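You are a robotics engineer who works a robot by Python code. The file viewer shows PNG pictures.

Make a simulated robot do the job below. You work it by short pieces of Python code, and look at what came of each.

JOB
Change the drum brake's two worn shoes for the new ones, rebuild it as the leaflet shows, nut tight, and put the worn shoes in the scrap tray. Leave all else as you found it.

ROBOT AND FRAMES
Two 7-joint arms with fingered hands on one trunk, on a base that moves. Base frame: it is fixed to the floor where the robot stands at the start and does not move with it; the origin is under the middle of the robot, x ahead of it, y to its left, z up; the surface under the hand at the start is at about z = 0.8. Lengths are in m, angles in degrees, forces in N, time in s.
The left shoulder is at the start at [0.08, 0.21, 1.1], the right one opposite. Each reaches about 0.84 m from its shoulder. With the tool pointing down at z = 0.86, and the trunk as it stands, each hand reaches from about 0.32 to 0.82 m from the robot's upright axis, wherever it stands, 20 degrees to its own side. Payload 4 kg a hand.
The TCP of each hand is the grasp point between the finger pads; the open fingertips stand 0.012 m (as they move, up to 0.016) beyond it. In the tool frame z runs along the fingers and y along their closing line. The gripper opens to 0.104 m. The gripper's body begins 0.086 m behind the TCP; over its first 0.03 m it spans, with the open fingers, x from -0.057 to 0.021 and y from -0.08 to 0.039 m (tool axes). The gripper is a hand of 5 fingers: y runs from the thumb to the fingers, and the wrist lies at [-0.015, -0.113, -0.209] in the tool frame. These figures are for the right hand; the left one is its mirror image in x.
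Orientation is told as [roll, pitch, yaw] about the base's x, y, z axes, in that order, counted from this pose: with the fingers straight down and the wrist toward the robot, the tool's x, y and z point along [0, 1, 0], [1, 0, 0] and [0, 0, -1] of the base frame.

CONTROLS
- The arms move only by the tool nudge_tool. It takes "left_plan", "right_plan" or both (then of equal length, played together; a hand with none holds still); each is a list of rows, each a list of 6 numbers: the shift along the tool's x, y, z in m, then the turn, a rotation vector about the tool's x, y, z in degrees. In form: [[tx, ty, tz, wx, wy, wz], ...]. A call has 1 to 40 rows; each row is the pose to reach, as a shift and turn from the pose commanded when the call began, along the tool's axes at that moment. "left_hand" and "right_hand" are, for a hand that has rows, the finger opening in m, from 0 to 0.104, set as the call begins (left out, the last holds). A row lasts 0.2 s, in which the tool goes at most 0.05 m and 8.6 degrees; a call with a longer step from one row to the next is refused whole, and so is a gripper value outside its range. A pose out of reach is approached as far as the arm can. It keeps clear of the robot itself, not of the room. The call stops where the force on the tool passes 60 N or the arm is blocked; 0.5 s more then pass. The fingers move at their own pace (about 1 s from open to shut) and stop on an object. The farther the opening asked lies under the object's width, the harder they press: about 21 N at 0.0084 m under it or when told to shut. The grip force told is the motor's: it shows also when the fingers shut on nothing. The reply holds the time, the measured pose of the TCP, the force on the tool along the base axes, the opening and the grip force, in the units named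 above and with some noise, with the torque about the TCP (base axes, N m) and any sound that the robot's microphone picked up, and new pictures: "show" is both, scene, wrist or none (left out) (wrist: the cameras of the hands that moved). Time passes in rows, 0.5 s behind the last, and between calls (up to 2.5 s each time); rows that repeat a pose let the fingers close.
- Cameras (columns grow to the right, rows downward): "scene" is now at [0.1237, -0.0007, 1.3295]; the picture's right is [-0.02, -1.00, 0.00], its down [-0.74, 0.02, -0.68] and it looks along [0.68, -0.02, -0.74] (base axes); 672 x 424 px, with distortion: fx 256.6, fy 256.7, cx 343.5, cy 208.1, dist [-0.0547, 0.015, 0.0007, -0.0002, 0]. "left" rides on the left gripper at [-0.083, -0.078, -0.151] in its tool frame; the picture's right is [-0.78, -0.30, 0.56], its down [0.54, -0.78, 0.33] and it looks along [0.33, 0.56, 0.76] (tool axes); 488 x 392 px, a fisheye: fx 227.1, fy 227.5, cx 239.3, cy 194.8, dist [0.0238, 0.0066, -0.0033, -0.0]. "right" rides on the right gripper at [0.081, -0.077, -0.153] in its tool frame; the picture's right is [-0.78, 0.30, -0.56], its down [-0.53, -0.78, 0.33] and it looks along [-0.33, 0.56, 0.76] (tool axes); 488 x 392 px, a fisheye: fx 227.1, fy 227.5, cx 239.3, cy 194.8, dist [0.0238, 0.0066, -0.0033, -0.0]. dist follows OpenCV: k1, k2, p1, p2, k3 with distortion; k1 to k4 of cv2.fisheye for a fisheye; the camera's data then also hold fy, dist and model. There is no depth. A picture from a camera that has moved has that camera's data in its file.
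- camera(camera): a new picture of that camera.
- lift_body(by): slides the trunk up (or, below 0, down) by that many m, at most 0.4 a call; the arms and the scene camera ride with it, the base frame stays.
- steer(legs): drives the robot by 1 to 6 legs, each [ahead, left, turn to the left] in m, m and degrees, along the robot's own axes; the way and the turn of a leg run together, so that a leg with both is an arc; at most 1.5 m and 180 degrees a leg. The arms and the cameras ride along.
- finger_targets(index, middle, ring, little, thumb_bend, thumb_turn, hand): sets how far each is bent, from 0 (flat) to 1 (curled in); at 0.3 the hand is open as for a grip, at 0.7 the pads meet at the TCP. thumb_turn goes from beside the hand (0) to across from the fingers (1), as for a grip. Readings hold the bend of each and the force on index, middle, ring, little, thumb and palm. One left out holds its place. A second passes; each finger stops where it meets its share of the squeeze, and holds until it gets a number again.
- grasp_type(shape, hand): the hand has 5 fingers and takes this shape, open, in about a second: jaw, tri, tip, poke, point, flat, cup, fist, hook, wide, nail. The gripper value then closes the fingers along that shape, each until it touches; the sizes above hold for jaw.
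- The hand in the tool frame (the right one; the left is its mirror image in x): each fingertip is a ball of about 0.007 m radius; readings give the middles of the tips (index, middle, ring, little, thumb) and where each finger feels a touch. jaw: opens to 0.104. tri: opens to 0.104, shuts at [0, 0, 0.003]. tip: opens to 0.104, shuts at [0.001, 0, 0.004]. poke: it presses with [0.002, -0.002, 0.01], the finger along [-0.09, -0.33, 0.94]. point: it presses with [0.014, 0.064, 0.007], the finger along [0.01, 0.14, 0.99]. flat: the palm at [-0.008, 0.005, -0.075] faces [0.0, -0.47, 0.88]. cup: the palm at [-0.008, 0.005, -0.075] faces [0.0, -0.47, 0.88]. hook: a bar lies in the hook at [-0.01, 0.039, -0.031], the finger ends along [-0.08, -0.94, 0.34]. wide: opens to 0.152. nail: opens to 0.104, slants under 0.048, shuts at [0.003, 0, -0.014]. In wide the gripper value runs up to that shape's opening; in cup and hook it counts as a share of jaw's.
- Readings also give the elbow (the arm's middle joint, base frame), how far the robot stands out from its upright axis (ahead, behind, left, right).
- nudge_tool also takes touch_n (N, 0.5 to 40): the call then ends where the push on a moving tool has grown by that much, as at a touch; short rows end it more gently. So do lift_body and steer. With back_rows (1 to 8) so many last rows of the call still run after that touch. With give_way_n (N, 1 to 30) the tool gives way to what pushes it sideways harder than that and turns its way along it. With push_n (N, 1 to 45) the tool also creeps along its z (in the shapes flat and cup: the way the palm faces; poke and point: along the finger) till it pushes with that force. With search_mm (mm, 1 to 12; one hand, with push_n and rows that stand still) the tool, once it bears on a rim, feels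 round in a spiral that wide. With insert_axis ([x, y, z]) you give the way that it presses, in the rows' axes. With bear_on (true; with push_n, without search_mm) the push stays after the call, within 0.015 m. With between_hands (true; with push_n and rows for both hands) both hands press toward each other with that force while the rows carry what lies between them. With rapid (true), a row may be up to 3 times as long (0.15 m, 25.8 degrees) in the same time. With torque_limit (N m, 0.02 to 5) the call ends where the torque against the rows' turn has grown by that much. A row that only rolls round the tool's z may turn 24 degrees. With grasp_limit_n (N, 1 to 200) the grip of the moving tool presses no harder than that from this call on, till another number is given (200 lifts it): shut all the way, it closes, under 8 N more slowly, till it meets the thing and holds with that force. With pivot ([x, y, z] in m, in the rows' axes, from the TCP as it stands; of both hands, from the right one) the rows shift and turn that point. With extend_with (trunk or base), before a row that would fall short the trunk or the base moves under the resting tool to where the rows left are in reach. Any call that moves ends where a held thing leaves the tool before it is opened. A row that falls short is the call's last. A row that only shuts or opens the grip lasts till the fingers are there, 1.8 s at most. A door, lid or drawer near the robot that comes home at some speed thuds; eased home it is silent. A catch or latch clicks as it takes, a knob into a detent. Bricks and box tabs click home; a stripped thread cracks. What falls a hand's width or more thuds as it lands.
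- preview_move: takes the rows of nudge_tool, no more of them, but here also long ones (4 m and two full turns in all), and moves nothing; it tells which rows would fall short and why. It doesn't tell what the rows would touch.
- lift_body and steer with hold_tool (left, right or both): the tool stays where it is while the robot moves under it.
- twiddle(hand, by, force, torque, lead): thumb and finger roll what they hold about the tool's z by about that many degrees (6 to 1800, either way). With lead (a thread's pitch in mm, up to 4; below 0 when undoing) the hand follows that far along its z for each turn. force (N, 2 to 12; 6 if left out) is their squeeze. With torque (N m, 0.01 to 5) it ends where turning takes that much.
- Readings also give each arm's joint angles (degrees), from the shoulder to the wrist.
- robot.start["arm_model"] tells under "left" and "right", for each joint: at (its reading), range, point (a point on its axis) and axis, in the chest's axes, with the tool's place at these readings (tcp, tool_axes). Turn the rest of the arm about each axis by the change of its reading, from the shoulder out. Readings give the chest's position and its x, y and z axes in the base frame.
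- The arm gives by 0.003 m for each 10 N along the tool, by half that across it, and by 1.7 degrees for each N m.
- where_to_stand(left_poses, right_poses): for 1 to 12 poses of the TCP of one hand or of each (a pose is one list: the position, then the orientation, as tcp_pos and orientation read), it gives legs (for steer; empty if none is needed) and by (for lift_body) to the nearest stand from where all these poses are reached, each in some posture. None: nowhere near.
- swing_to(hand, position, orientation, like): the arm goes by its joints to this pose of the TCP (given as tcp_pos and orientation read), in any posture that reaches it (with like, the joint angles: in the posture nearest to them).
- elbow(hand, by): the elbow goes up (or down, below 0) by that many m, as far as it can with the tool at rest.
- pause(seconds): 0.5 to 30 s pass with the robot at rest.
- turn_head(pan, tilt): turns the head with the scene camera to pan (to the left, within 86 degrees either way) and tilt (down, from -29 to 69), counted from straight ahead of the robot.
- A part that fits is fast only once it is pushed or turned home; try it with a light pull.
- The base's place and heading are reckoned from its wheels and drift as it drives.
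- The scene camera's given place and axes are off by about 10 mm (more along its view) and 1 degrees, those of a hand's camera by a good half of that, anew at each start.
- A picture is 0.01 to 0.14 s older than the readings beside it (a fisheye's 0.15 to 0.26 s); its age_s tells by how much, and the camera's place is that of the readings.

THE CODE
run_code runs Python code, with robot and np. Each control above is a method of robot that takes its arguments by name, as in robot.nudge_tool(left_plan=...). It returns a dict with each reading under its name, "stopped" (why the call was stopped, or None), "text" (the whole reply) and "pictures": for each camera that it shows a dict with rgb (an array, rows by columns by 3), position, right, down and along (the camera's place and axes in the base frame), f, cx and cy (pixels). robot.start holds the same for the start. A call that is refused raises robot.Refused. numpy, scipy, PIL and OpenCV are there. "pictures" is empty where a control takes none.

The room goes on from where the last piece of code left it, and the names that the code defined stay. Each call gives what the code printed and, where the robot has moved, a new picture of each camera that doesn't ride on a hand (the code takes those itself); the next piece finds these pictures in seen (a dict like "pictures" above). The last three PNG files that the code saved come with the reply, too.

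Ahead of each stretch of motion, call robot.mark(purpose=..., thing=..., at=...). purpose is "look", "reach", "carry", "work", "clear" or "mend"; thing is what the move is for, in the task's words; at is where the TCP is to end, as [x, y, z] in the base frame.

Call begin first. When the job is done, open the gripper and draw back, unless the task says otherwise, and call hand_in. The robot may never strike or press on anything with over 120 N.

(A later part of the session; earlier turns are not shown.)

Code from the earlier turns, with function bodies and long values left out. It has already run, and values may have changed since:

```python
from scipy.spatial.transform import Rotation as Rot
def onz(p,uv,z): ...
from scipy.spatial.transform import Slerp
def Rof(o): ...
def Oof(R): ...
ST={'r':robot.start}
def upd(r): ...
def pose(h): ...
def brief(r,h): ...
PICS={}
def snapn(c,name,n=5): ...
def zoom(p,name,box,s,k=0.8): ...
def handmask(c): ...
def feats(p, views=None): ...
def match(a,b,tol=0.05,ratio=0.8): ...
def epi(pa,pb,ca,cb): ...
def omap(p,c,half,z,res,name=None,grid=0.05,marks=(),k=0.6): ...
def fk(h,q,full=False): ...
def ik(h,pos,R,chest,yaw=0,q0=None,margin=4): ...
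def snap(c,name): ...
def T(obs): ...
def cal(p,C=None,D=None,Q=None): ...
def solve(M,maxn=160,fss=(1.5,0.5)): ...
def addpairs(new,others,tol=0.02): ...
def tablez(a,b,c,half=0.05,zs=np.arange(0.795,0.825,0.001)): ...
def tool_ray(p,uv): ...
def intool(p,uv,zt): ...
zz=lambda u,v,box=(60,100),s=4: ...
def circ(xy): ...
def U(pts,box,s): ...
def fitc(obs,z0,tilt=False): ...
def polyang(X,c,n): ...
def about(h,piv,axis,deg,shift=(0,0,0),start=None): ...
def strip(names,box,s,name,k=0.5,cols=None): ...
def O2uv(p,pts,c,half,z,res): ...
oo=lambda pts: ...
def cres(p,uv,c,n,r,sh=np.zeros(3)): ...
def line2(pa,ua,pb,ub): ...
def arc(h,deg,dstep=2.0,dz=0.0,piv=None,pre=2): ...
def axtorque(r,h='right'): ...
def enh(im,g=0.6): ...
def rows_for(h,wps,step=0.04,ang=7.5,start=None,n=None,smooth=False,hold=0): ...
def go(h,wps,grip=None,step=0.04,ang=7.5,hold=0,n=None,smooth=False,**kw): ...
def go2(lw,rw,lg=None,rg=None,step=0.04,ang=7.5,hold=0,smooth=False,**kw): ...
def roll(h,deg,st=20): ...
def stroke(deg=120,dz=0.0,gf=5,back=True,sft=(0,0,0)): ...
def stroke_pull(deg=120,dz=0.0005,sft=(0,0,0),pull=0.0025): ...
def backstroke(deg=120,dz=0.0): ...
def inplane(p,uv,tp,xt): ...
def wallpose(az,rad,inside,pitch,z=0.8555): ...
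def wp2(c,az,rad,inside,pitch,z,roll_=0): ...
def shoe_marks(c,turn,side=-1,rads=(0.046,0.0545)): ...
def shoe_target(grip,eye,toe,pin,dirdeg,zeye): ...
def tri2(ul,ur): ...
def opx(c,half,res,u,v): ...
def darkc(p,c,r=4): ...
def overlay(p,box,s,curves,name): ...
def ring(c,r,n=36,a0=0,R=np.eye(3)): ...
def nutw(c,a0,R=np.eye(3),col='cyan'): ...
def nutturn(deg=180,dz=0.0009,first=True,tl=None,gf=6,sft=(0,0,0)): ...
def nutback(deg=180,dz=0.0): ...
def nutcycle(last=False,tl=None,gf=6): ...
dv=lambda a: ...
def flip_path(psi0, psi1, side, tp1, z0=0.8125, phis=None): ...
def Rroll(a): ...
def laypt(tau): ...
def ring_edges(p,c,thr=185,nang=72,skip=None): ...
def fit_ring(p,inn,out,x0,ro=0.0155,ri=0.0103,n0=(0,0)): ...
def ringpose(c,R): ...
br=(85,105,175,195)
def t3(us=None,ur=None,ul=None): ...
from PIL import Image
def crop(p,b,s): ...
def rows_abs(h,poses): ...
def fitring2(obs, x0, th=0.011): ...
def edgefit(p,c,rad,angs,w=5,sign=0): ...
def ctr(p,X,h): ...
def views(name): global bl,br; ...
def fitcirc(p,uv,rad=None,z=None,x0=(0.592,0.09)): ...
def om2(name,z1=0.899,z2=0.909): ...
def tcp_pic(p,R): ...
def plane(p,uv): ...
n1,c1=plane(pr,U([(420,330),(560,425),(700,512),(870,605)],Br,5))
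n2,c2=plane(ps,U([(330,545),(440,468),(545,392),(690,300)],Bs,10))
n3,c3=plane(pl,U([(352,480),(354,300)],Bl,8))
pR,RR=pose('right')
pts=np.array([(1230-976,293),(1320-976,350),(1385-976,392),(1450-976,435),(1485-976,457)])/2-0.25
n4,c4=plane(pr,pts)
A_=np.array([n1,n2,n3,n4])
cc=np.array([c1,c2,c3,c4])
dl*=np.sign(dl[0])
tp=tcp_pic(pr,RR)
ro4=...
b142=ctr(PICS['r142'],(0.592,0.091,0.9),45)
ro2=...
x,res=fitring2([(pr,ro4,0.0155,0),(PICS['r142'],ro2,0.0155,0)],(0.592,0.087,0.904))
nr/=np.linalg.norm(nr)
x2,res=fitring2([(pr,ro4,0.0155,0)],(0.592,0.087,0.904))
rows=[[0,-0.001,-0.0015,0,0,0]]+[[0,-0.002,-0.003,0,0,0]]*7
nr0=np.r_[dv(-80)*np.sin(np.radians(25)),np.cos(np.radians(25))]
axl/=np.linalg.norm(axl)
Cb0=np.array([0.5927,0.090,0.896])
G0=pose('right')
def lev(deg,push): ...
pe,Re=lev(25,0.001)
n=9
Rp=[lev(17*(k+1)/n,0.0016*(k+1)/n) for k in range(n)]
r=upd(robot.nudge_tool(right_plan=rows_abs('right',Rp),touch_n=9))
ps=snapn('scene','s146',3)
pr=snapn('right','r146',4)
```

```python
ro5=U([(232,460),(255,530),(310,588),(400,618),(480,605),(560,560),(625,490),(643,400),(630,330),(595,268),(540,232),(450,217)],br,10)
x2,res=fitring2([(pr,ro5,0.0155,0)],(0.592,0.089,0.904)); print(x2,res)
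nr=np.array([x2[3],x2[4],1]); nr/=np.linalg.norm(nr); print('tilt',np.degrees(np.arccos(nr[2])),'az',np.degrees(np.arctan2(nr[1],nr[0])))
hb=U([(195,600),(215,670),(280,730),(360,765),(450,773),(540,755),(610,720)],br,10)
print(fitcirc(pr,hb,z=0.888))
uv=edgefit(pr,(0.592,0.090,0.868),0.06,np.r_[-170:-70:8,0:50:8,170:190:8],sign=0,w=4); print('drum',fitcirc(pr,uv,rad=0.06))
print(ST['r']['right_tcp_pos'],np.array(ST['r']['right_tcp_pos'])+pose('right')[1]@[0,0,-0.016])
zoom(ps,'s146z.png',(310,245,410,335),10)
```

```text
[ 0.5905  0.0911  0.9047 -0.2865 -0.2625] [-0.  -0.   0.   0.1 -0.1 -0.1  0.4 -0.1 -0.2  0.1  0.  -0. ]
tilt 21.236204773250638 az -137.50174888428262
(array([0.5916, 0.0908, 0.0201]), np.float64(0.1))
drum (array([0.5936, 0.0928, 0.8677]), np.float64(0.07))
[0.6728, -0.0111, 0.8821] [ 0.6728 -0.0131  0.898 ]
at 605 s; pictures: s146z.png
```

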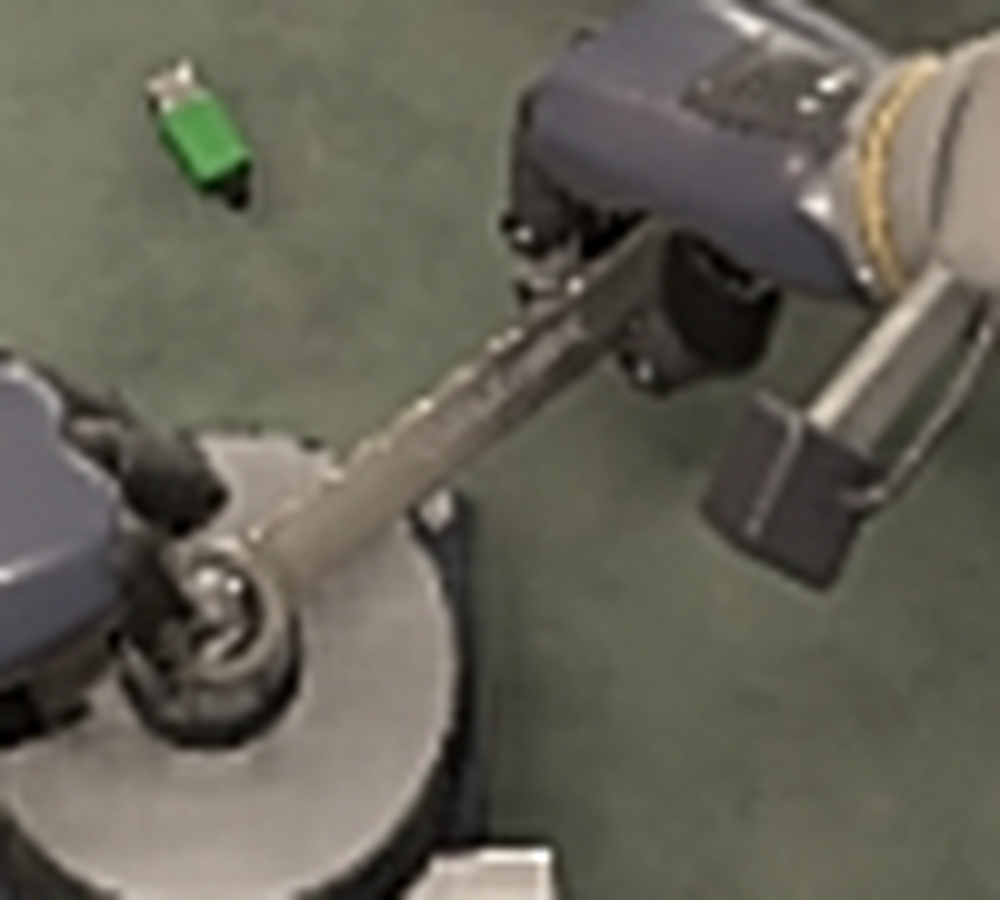

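```python
pR,RR=pose('right'); sp=pR+RR@np.array([0,0,-0.016])
print(Oof(RR))
RT=Rof((0,3,39.5)); Rp=[]
for k in range(4):
    Rk=Slerp([0,1],Rot.from_matrix([RR,RT]))((k+1)/4).as_matrix(); Rp.append((sp+[0,0,-0.001*(k+1)/4]-Rk@np.array([0,0,-0.016]),Rk))
r=upd(robot.nudge_tool(right_plan=rows_abs('right',Rp),right_hand=0.0,grasp_limit_n=3)); brief(r,'right'); brief(r,'left'); print(r.get('right_touch'))
if r['stopped'] is None:
    pL,RL=pose('left'); path=[(0.0017,0.0014),(0.0034,0.0028),(0.005,0.004),(0.0067,0.005),(0.0084,0.0057),(0.010,0.0062),(0.0115,0.0065),(0.0115,0.0065),(0.0115,0.0065)]
    r=upd(robot.nudge_tool(left_plan=rows_abs('left',[(pL+[a,b,0],RL) for a,b in path]),push_n=6,bear_on=True)); brief(r,'left'); brief(r,'right'); print(r.get('left_touch'),r.get('right_touch'))
ps=snapn('scene','s147',3); pr=snapn('right','r147',4); pl=snapn('left','l147',3)
views('v147')
```

```text
[ 5.7 -4.5 38.4]
right t 606.5 stop: None | p [0.674, -0.014, 0.882] o [0.0, 3.2, 39.5] F [-0.3, 0.3, -0.9] M [0.03, 0.04, -0.02] gap 0.0032 gf 3.5 ff [1.3, 0.0, 0.1, 0.5, 2.3, 0.1]
    right joints allow a turn about the tool's z of: [90.0, -10.0]
left t 606.5 stop: None | p [0.5835, 0.1003, 0.9167] o [0.0, -28.7, -60.2] F [-2.6, 0.6, 6.3] M [0.0, 0.04, -0.03] gap 0.0 gf 0.0 ff [6.4, 0.1, 0.0, 0.0, 0.0, 0.1]
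    right joints allow a turn about the tool's z of: [90.0, -10.0]
[[0.0071, 0.0082, -0.0196], None, None, [-0.0418, 0.0112, -0.0173], [0.0002, -0.011, -0.013]]
left t 608.6 stop: None | p [0.5953, 0.1068, 0.9183] o [-0.1, -28.7, -60.4] F [-2.6, -2.6, 6.0] M [-0.06, 0.04, 0.0] gap 0.0 gf 0.0 ff [6.3, 0.1, 0.0, 0.0, 0.1, 0.0]
    left joints allow a turn about the tool's z of: [180.0, -20.0]
right t 608.6 stop: None | p [0.6736, -0.0144, 0.8815] o [0.0, 3.2, 39.5] F [0.6, -0.1, -1.2] M [0.01, 0.06, 0.03] gap 0.003 gf 2.9 ff [1.6, 0.1, 0.1, 1.2, 2.3, 0.0]
    left joints allow a turn about the tool's z of: [180.0, -20.0]
[[-0.001, 0.0003, 0.008], None, None, None, None] [[0.0069, 0.0083, -0.02], None, None, [-0.0454, 0.0093, -0.0194], [-0.0005, -0.0122, -0.0144]]
at 609 s; pictures: scene, v147_z.png, v147_w.png
```

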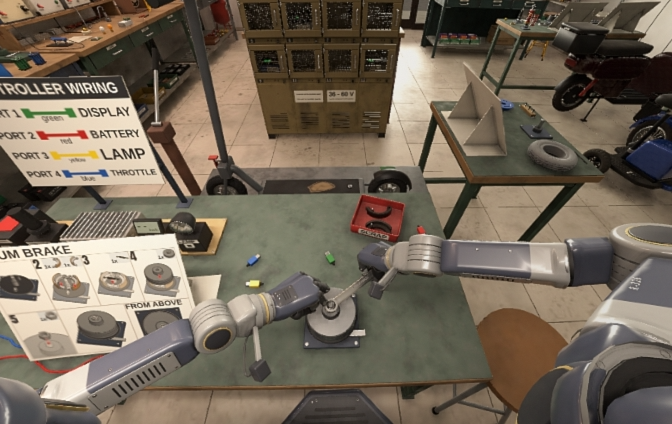

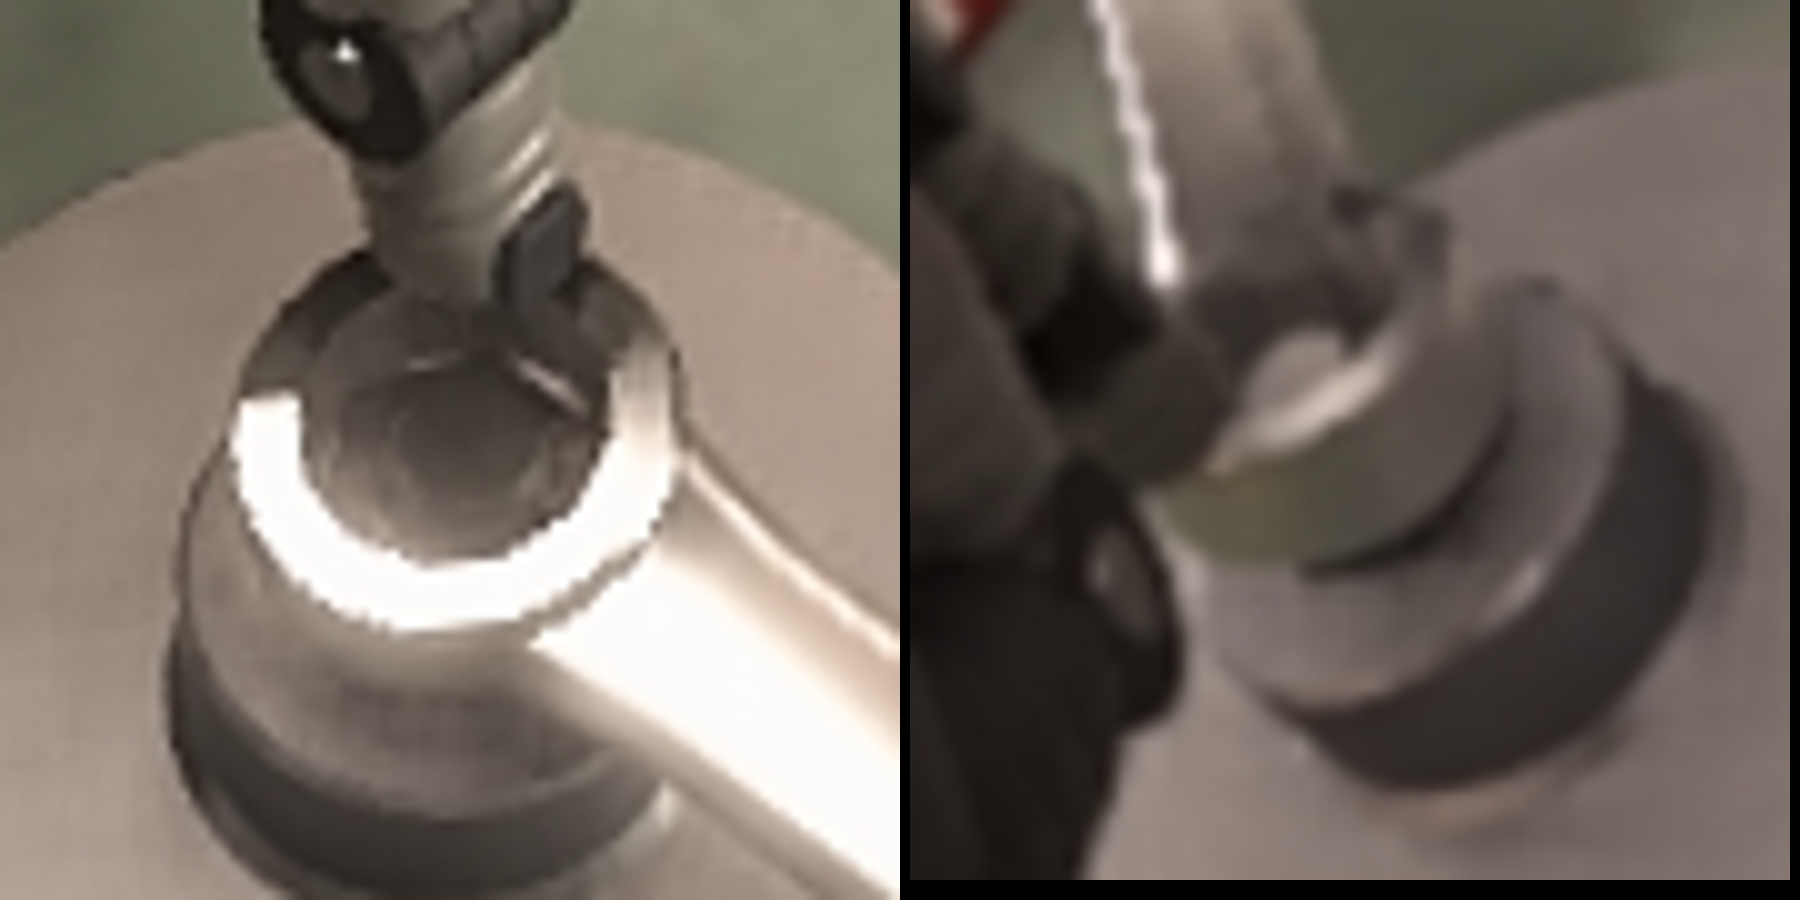

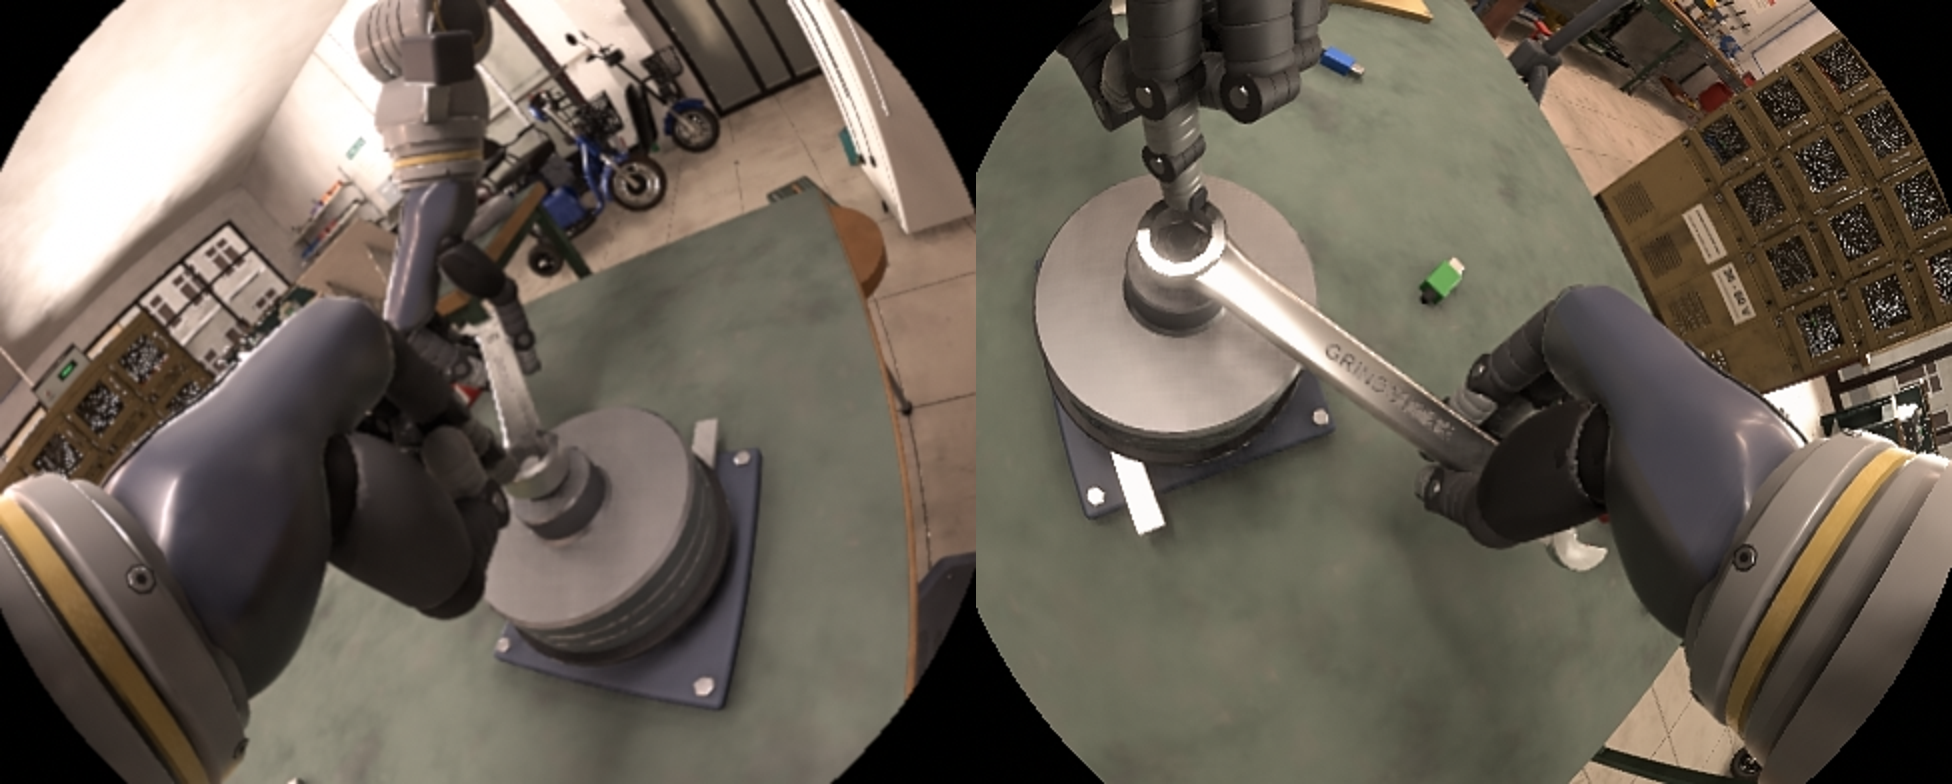

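```python
def rep(pts,p=None,box=None):
    p=p or pr; uv=U(pts,box or br,10)
    x2,res=fitring2([(p,uv,0.0155,0)],(0.592,0.09,0.904)); nr=np.array([x2[3],x2[4],1]); nr/=np.linalg.norm(nr)
    print('top',np.round(x2[:3],4),'tilt',round(np.degrees(np.arccos(nr[2])),1),'az',round(np.degrees(np.arctan2(nr[1],nr[0]))),res)
    e=edgefit(p,(0.592,0.090,0.868),0.06,np.r_[-170:-80:8,0:60:8,160:190:8],sign=0,w=4); print('drum',fitcirc(p,e,rad=0.06))
    return x2
x=rep([(232,440),(250,520),(310,595),(400,630),(480,622),(560,592),(640,535),(678,450),(682,380),(660,320),(600,262),(360,245),(290,295),(247,365)])
om2('o147.png',0.898,0.904)
```

```text
top [0.5913 0.0902 0.9057] tilt 8.5 az -146 [-0.1 -0.1  0.2  0.3 -0.2 -0.4  0.2 -0.   0.1  0.1 -0.3  0.1  0.1 -0.1]
drum (array([0.5929, 0.0921, 0.8675]), np.float64(0.1))
at 609 s; pictures: o147.png
```

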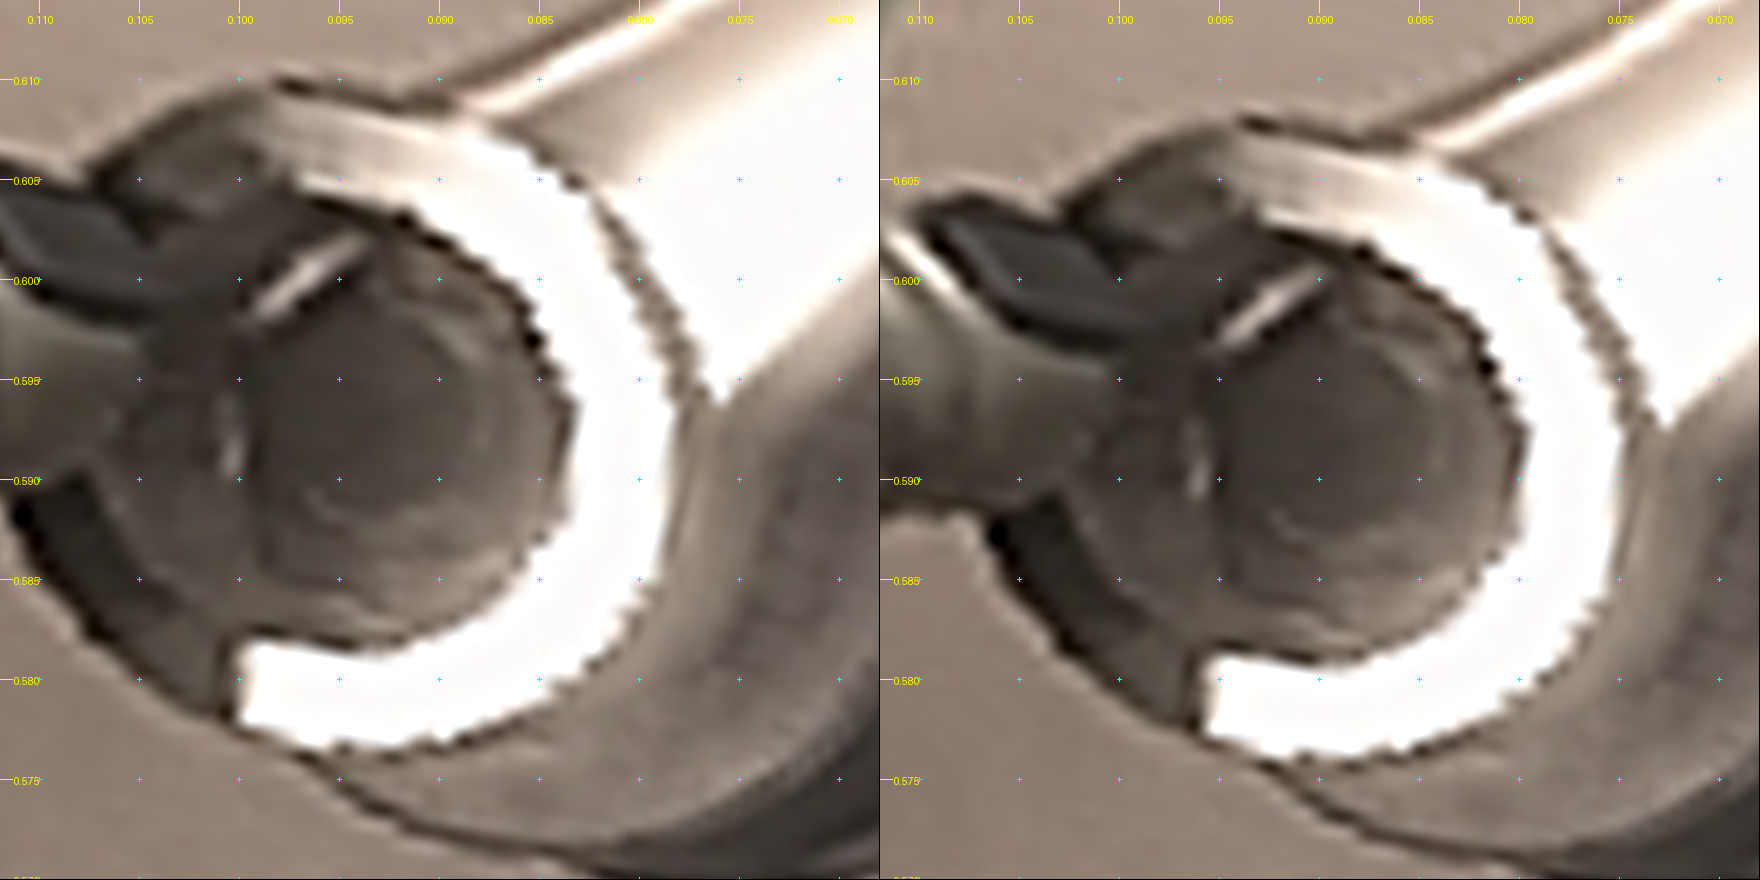

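```python
pL,RL=pose('left'); path=[(0.001,0.0003),(0.002,0.0006),(0.003,0.0009),(0.0038,0.001)]+[(0.0038,0.001)]*4
r=upd(robot.nudge_tool(left_plan=rows_abs('left',[(pL+[a,b,0],RL) for a,b in path]),push_n=9,bear_on=True)); brief(r,'left'); brief(r,'right'); print(r.get('left_touch'),r.get('right_touch'))
ps=snapn('scene','s148',3); pr=snapn('right','r148',4); pl=snapn('left','l148',3)
views('v148')
```

```text
left t 610.7 stop: None | p [0.6, 0.1099, 0.917] o [0.1, -28.9, -60.2] F [0.5, 2.0, 7.7] M [-0.09, -0.02, -0.01] gap 0.0 gf 0.0 ff [7.6, 0.0, 0.0, 0.0, 0.0, 0.0]
    left joints allow a turn about the tool's z of: [180.0, -20.0]
right t 610.7 stop: None | p [0.6737, -0.0139, 0.8815] o [0.0, 3.2, 39.5] F [0.4, -0.4, -0.3] M [0.02, 0.07, 0.05] gap 0.0017 gf 2.7 ff [1.3, 0.1, 0.0, 1.8, 2.3, 0.1]
    left joints allow a turn about the tool's z of: [180.0, -20.0]
[[-0.0047, 0.0051, 0.0088], None, None, None, None] [[0.0074, 0.0079, -0.0202], None, None, [-0.0446, 0.0087, -0.019], [0.0002, -0.0125, -0.0169]]
at 611 s; pictures: scene, v148_z.png, v148_w.png
```

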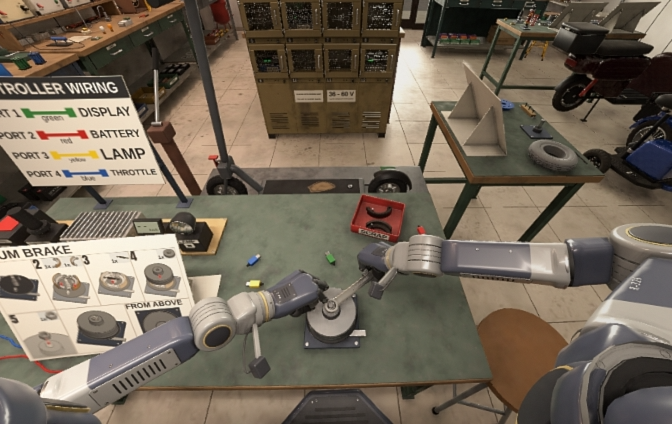

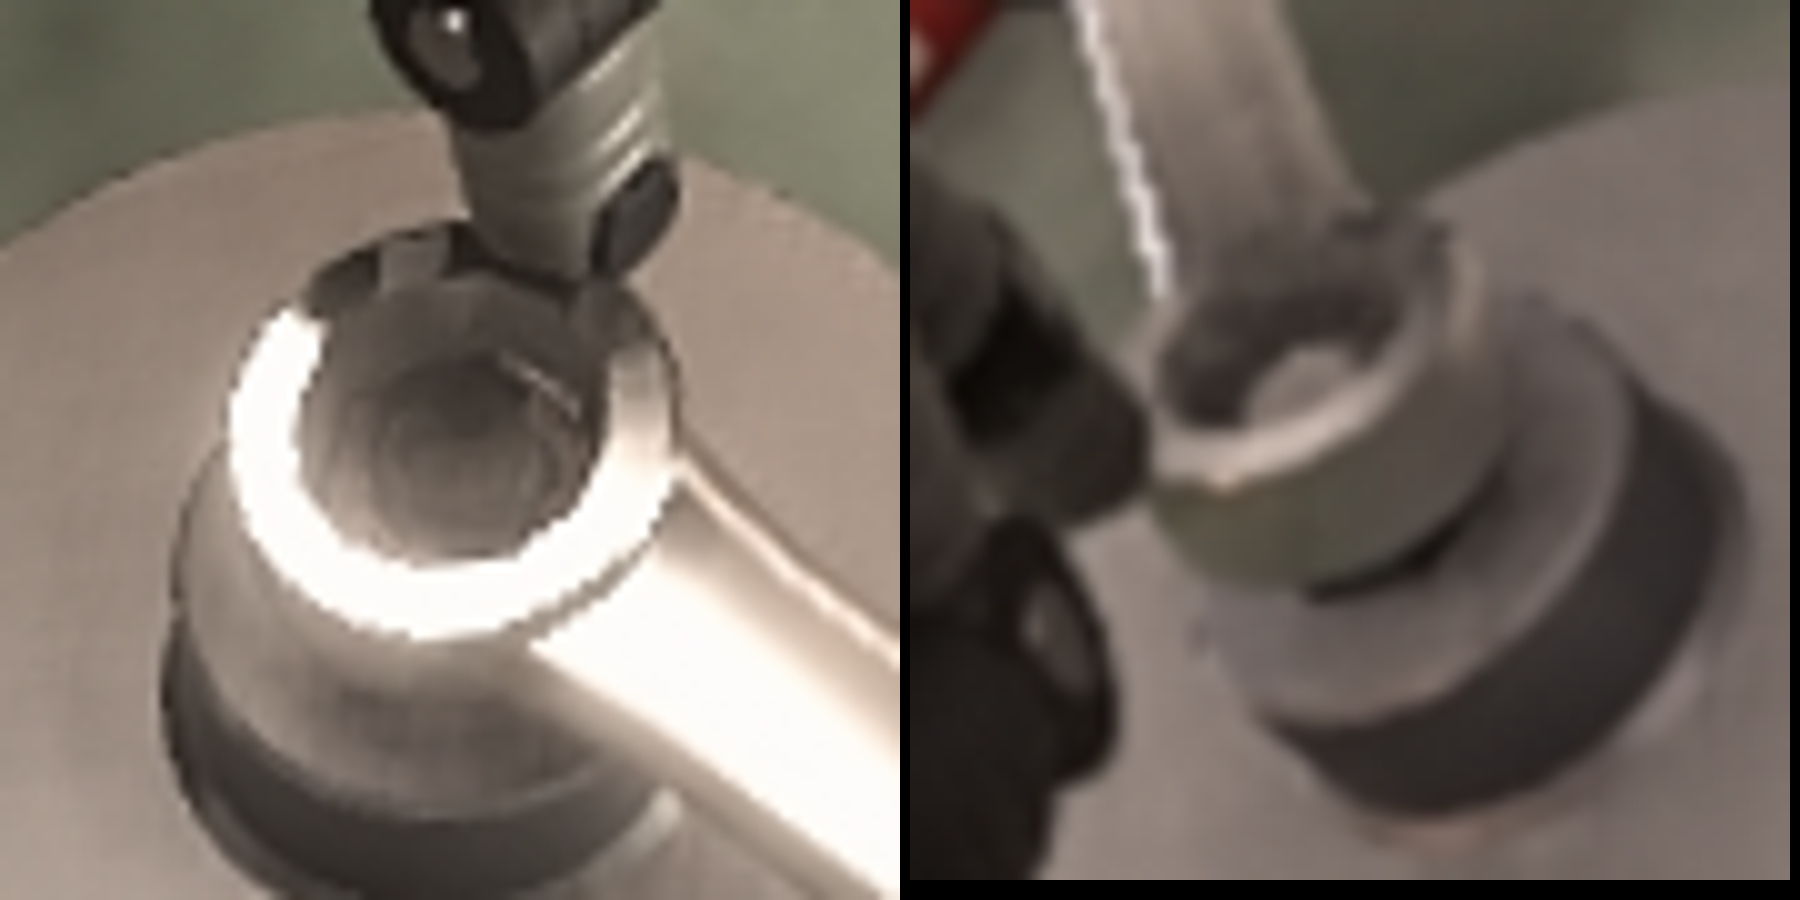

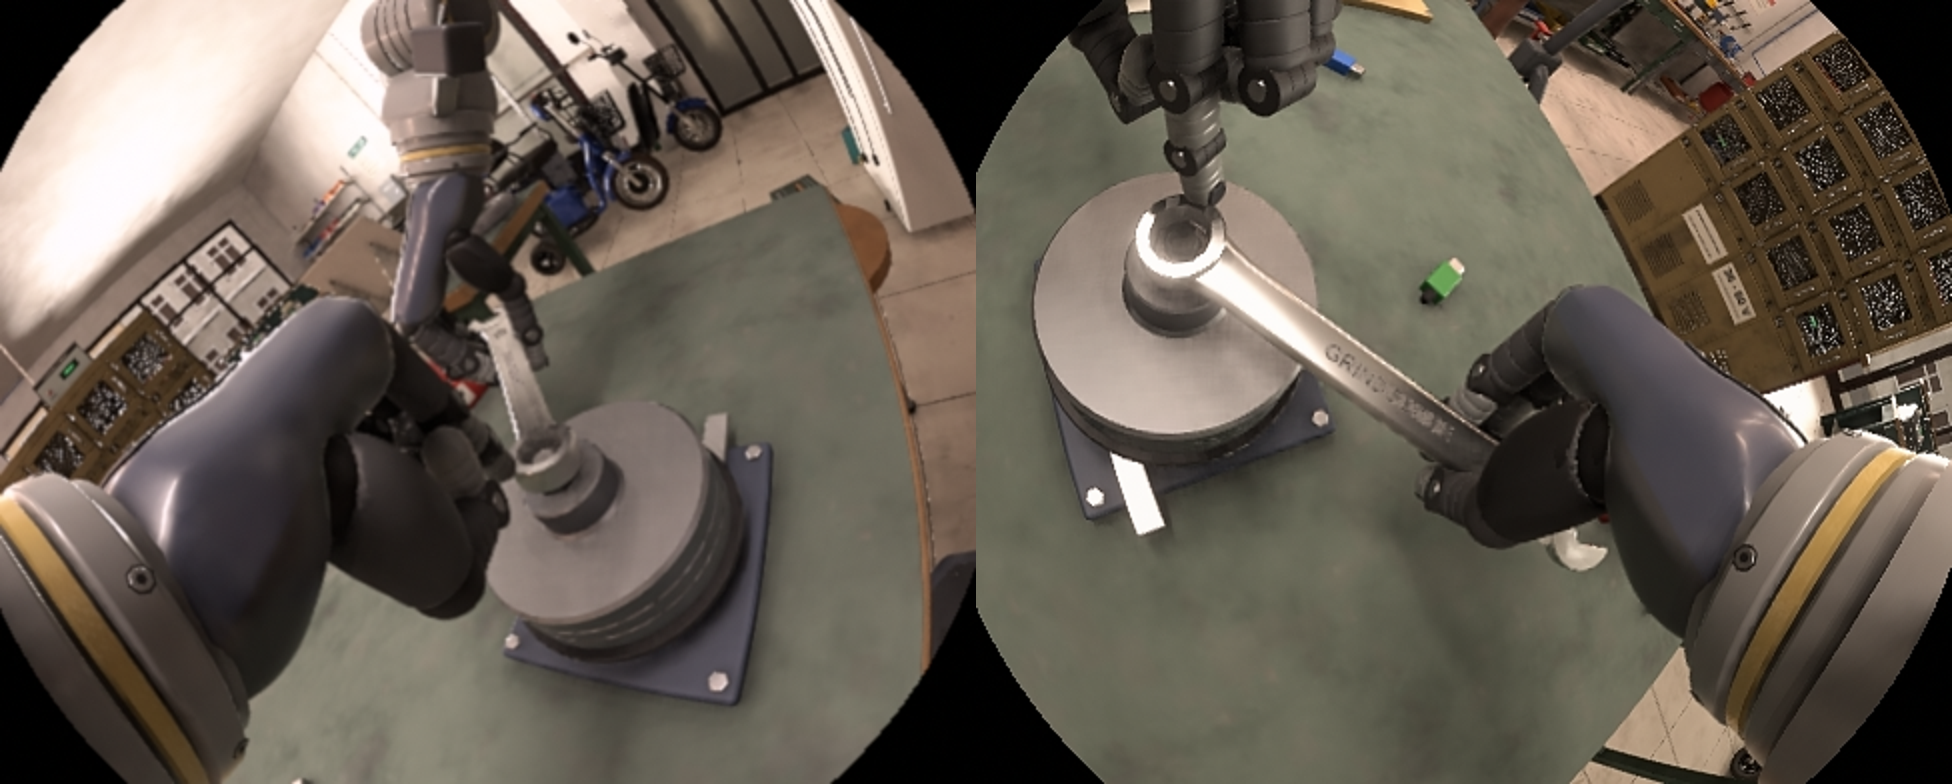

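```python
a=omap(pr,(0.64,0.04),0.08,0.899,0.00018,grid=0.02,k=0.8); b=omap(ps,(0.64,0.04),0.08,0.899,0.00018,grid=0.02,k=0.8)
w=Image.new('RGB',(1780,890)); w.paste(a,(0,0)); w.paste(b,(890,0)); w.save('o148b.png')
x=rep([(228,420),(245,515),(310,600),(400,637),(480,630),(560,595),(640,535),(676,450),(680,380),(660,315),(450,220),(380,232),(310,272),(255,340)])
```

```text
top [0.591  0.0899 0.9066] tilt 11.0 az -144 [ 0.  -0.3  0.1  0.3 -0.  -0.4  0.2 -0.1 -0.   0.1 -0.3  0.1  0.2  0. ]
drum (array([0.5925, 0.0922, 0.8675]), np.float64(0.12))
at 611 s; pictures: o148b.png
```

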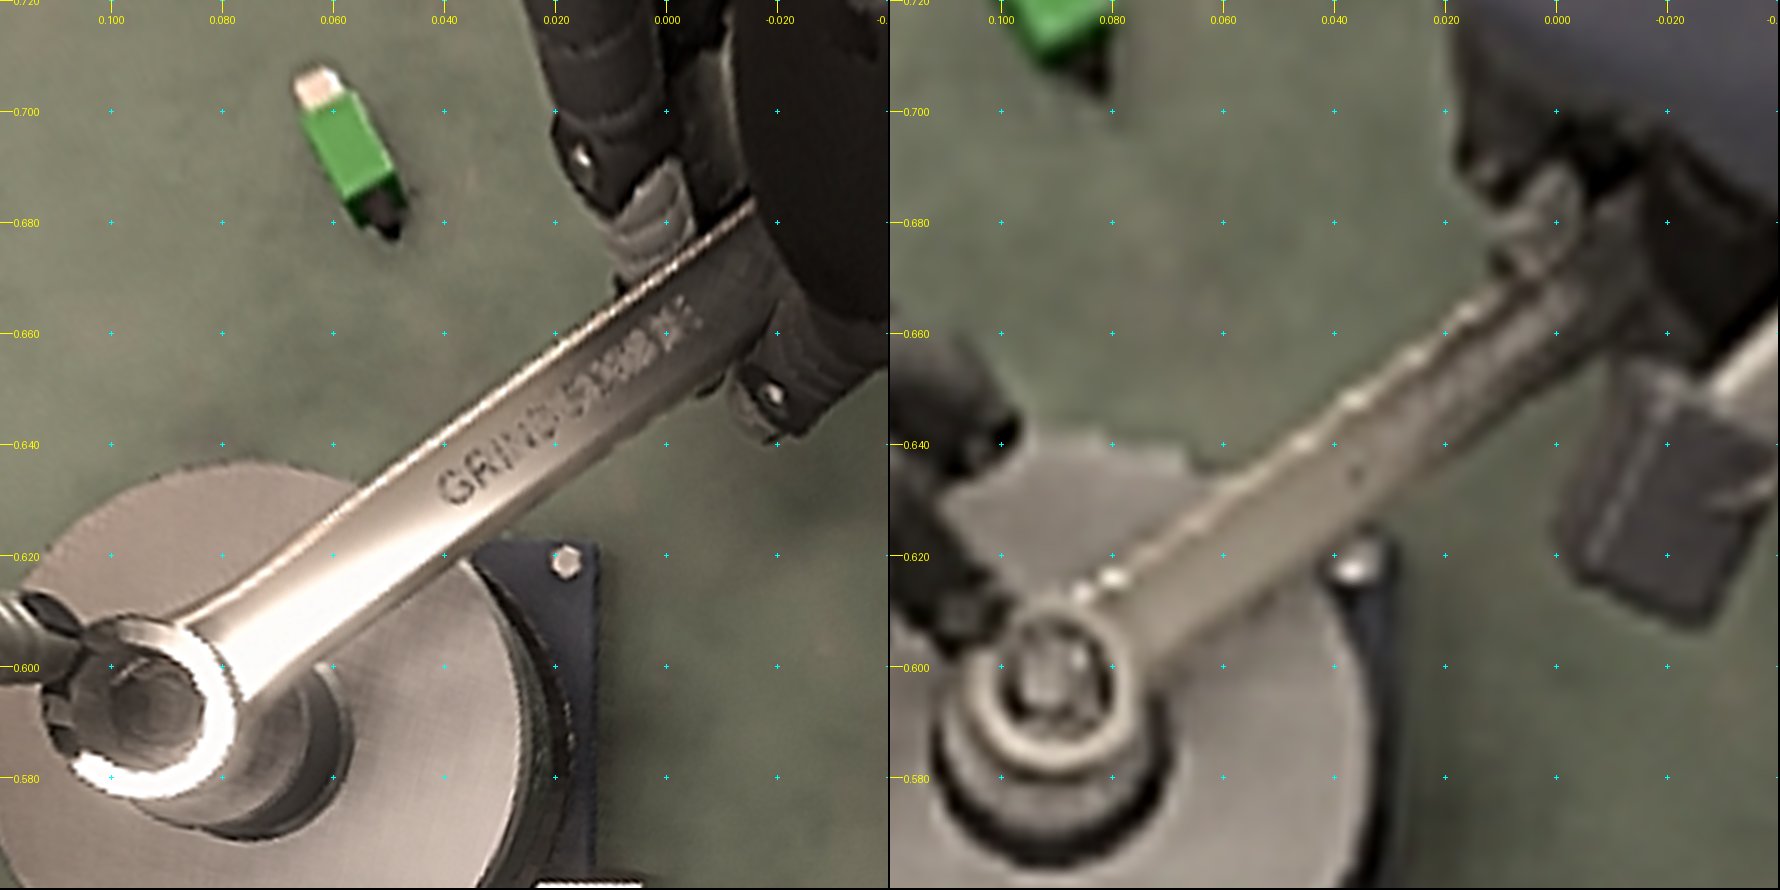

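```python
print('ball now',onz(cal(pr),U((552,205),br,10),0.9135), 'before',onz(cal(PICS['r147']),U((460,235),ctr(PICS['r147'],(0.592,0.091,0.9),45),10),0.9148))
pL,RL=pose('left'); pR,RR=pose('right'); sp=pR+RR@np.array([0,-0.002,-0.018])
n=6; Rp=[];Lp=[]
for k in range(n):
    f=(k+1)/n
    p1,R1=about('right',sp,np.r_[-dv(-53),0],6*f,start=(pR,RR))
    Rp.append(about('right',np.array([0.5925,0.091,0.9]),(0,0,1),5*f,shift=(0,0,-0.002*f),start=(p1,R1)))
    Lp.append((pL+[[0,0,0.003],[-0.0003,-0.0012,0.004],[-0.0006,-0.003,0.004],[-0.001,-0.005,0.004],[-0.001,-0.005,0.0035],[-0.001,-0.005,0.003]][k],RL))
r=upd(robot.nudge_tool(left_plan=rows_abs('left',Lp),right_plan=rows_abs('right',Rp))); brief(r,'left'); brief(r,'right'); print(r.get('left_touch'),r.get('right_touch'))
ps=snapn('scene','s149',3); pr=snapn('right','r149',4); pl=snapn('left','l149',3)
views('v149')
```

```text
ball now [0.5993 0.101  0.9135] before [0.5924 0.098  0.9148]
left t 612.5 stop: None | p [0.5999, 0.1049, 0.9184] o [0.0, -28.4, -60.3] F [0.5, 0.4, 3.2] M [0.0, 0.03, 0.02] gap 0.0 gf 0.0 ff [1.8, 0.0, 0.1, 0.0, 0.1, 0.1]
    left joints allow a turn about the tool's z of: [170.0, -20.0] / right joints allow a turn about the tool's z of: [150.0, -10.0]
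right t 612.5 stop: None | p [0.6804, -0.0078, 0.8784] o [0.1, 9.0, 44.5] F [-0.1, -1.4, -1.3] M [0.02, 0.05, 0.06] gap 0.0025 gf 3.2 ff [1.0, 0.0, 0.0, 1.3, 2.7, 0.0]
    left joints allow a turn about the tool's z of: [170.0, -20.0] / right joints allow a turn about the tool's z of: [150.0, -10.0]
[[-0.0009, 0.0, 0.0084], None, None, None, None] [[0.0072, 0.0073, -0.02], None, None, [-0.0454, 0.0091, -0.0191], [0.0001, -0.0128, -0.0163]]
at 612 s; pictures: scene, v149_z.png, v149_w.png
```

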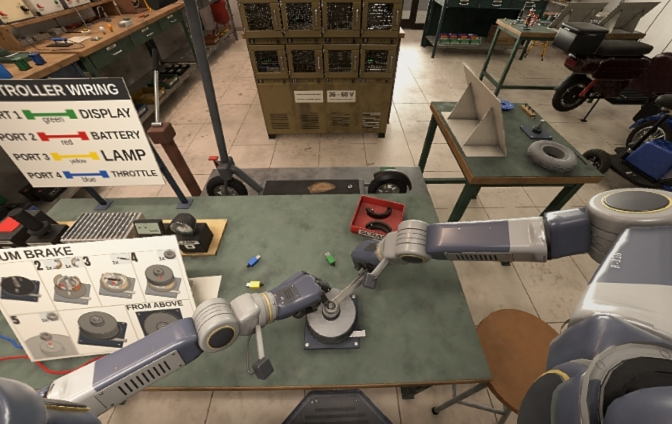

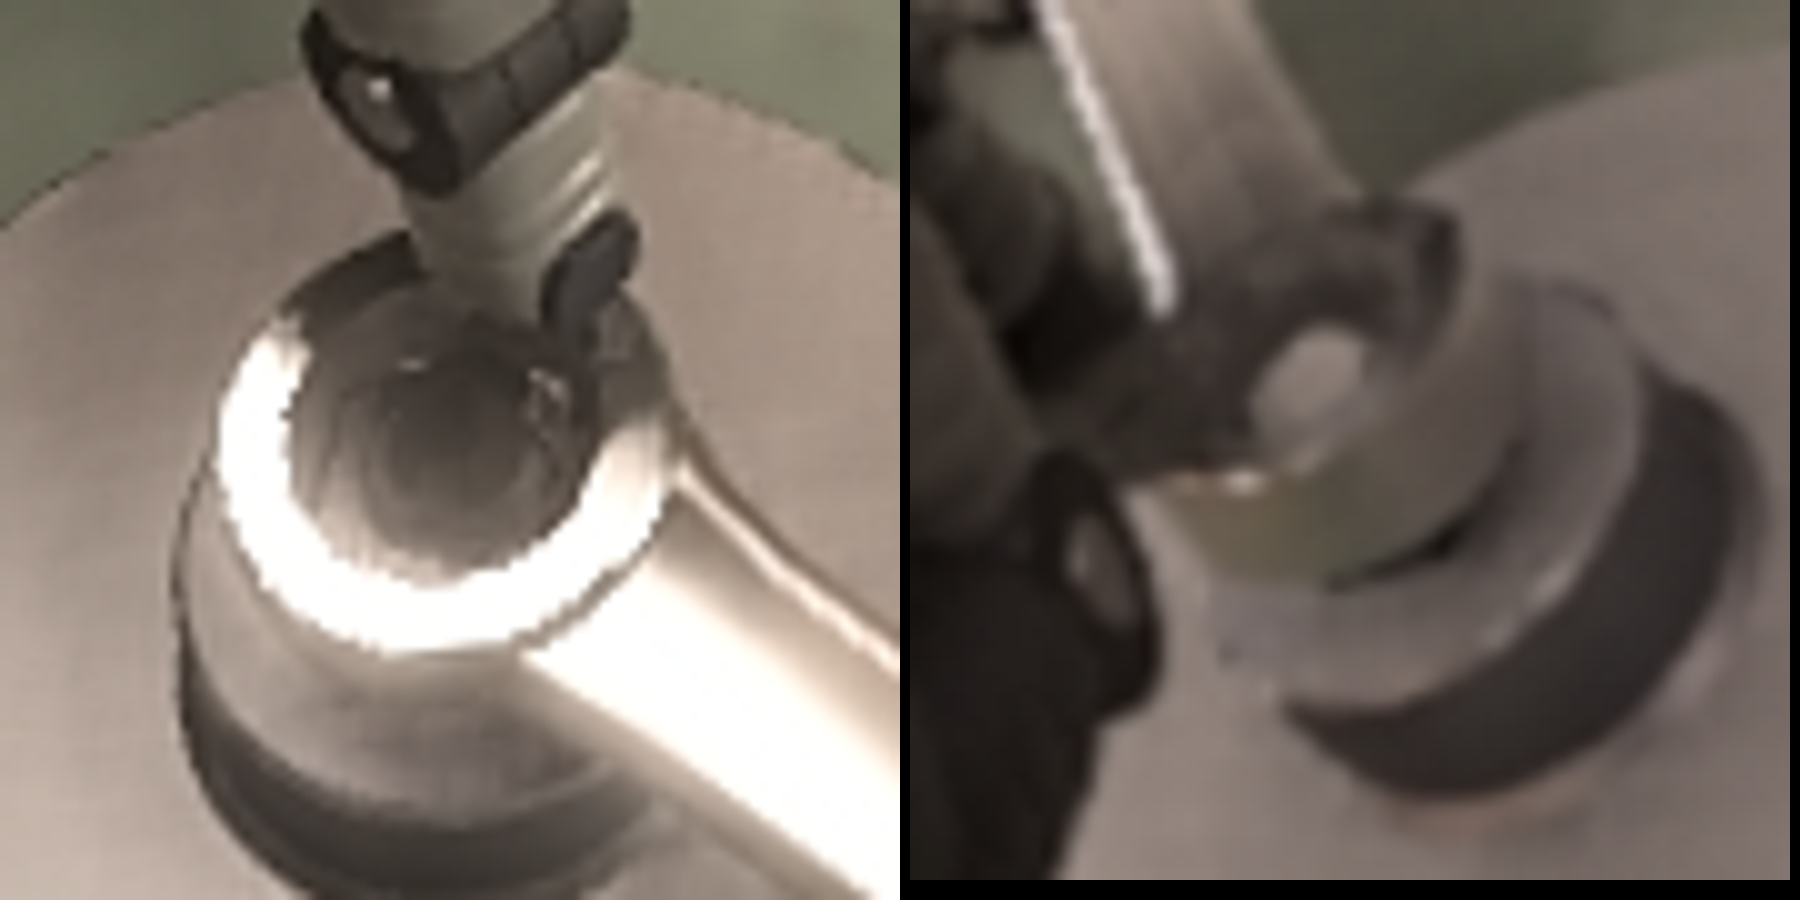

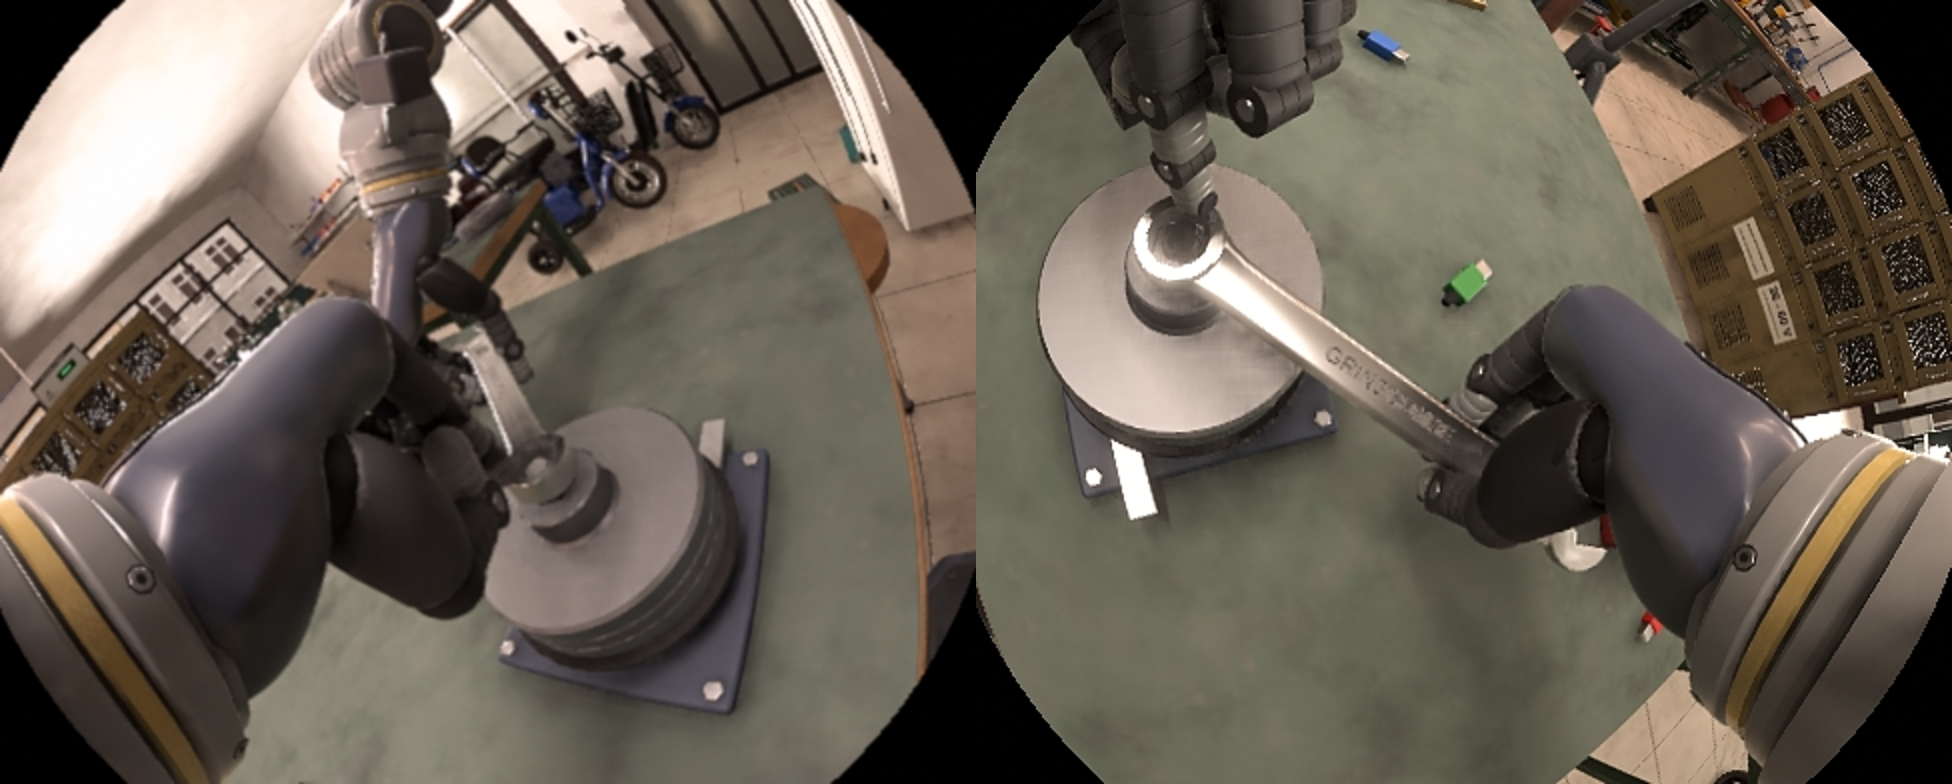

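```python
x=rep([(218,440),(235,530),(300,615),(390,652),(470,648),(550,615),(630,550),(670,460),(670,380),(645,310),(400,232),(330,262),(275,315),(235,370)])
pL,RL=pose('left'); path=[(0,0),(0,0),(0.0004,0.0002),(0.0008,0.0004),(0.0012,0.0006),(0.0015,0.0008)]+[(0.0015,0.0008)]*2
r=upd(robot.nudge_tool(left_plan=rows_abs('left',[(pL+[a,b,0],RL) for a,b in path]),push_n=7,bear_on=True)); brief(r,'left'); brief(r,'right'); print(r.get('left_touch'),r.get('right_touch'))
ps=snapn('scene','s150',3); pr=snapn('right','r150',4); pl=snapn('left','l150',3)
views('v150')
```

```text
top [0.5914 0.0897 0.9063] tilt 7.8 az -142 [ 0.1 -0.2 -0.   0.1  0.  -0.2  0.1 -0.  -0.1  0.1 -0.1  0.1 -0.2  0.2]
drum (array([0.592 , 0.0911, 0.8688]), np.float64(0.1))
left t 614.5 stop: None | p [0.601, 0.1035, 0.9084] o [0.1, -28.7, -60.4] F [-0.6, 0.9, 3.9] M [-0.03, -0.01, -0.03] gap 0.0 gf 0.0 ff [4.3, 0.0, 0.0, 0.1, 0.0, 0.1]
    left joints allow a turn about the tool's z of: [280.0, -20.0]
right t 614.5 stop: None | p [0.6804, -0.0078, 0.8782] o [0.1, 9.1, 44.5] F [0.8, -0.3, -0.8] M [0.01, 0.01, 0.02] gap 0.0035 gf 3.1 ff [1.9, 0.1, 0.1, 1.1, 2.3, 0.0]
    left joints allow a turn about the tool's z of: [280.0, -20.0]
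[[-0.0018, 0.0007, 0.0078], None, None, None, None] [[0.0068, 0.008, -0.0177], None, None, [-0.0441, 0.009, -0.0187], [0.0005, -0.0121, -0.0152]]
at 614 s; pictures: scene, v150_z.png, v150_w.png
```

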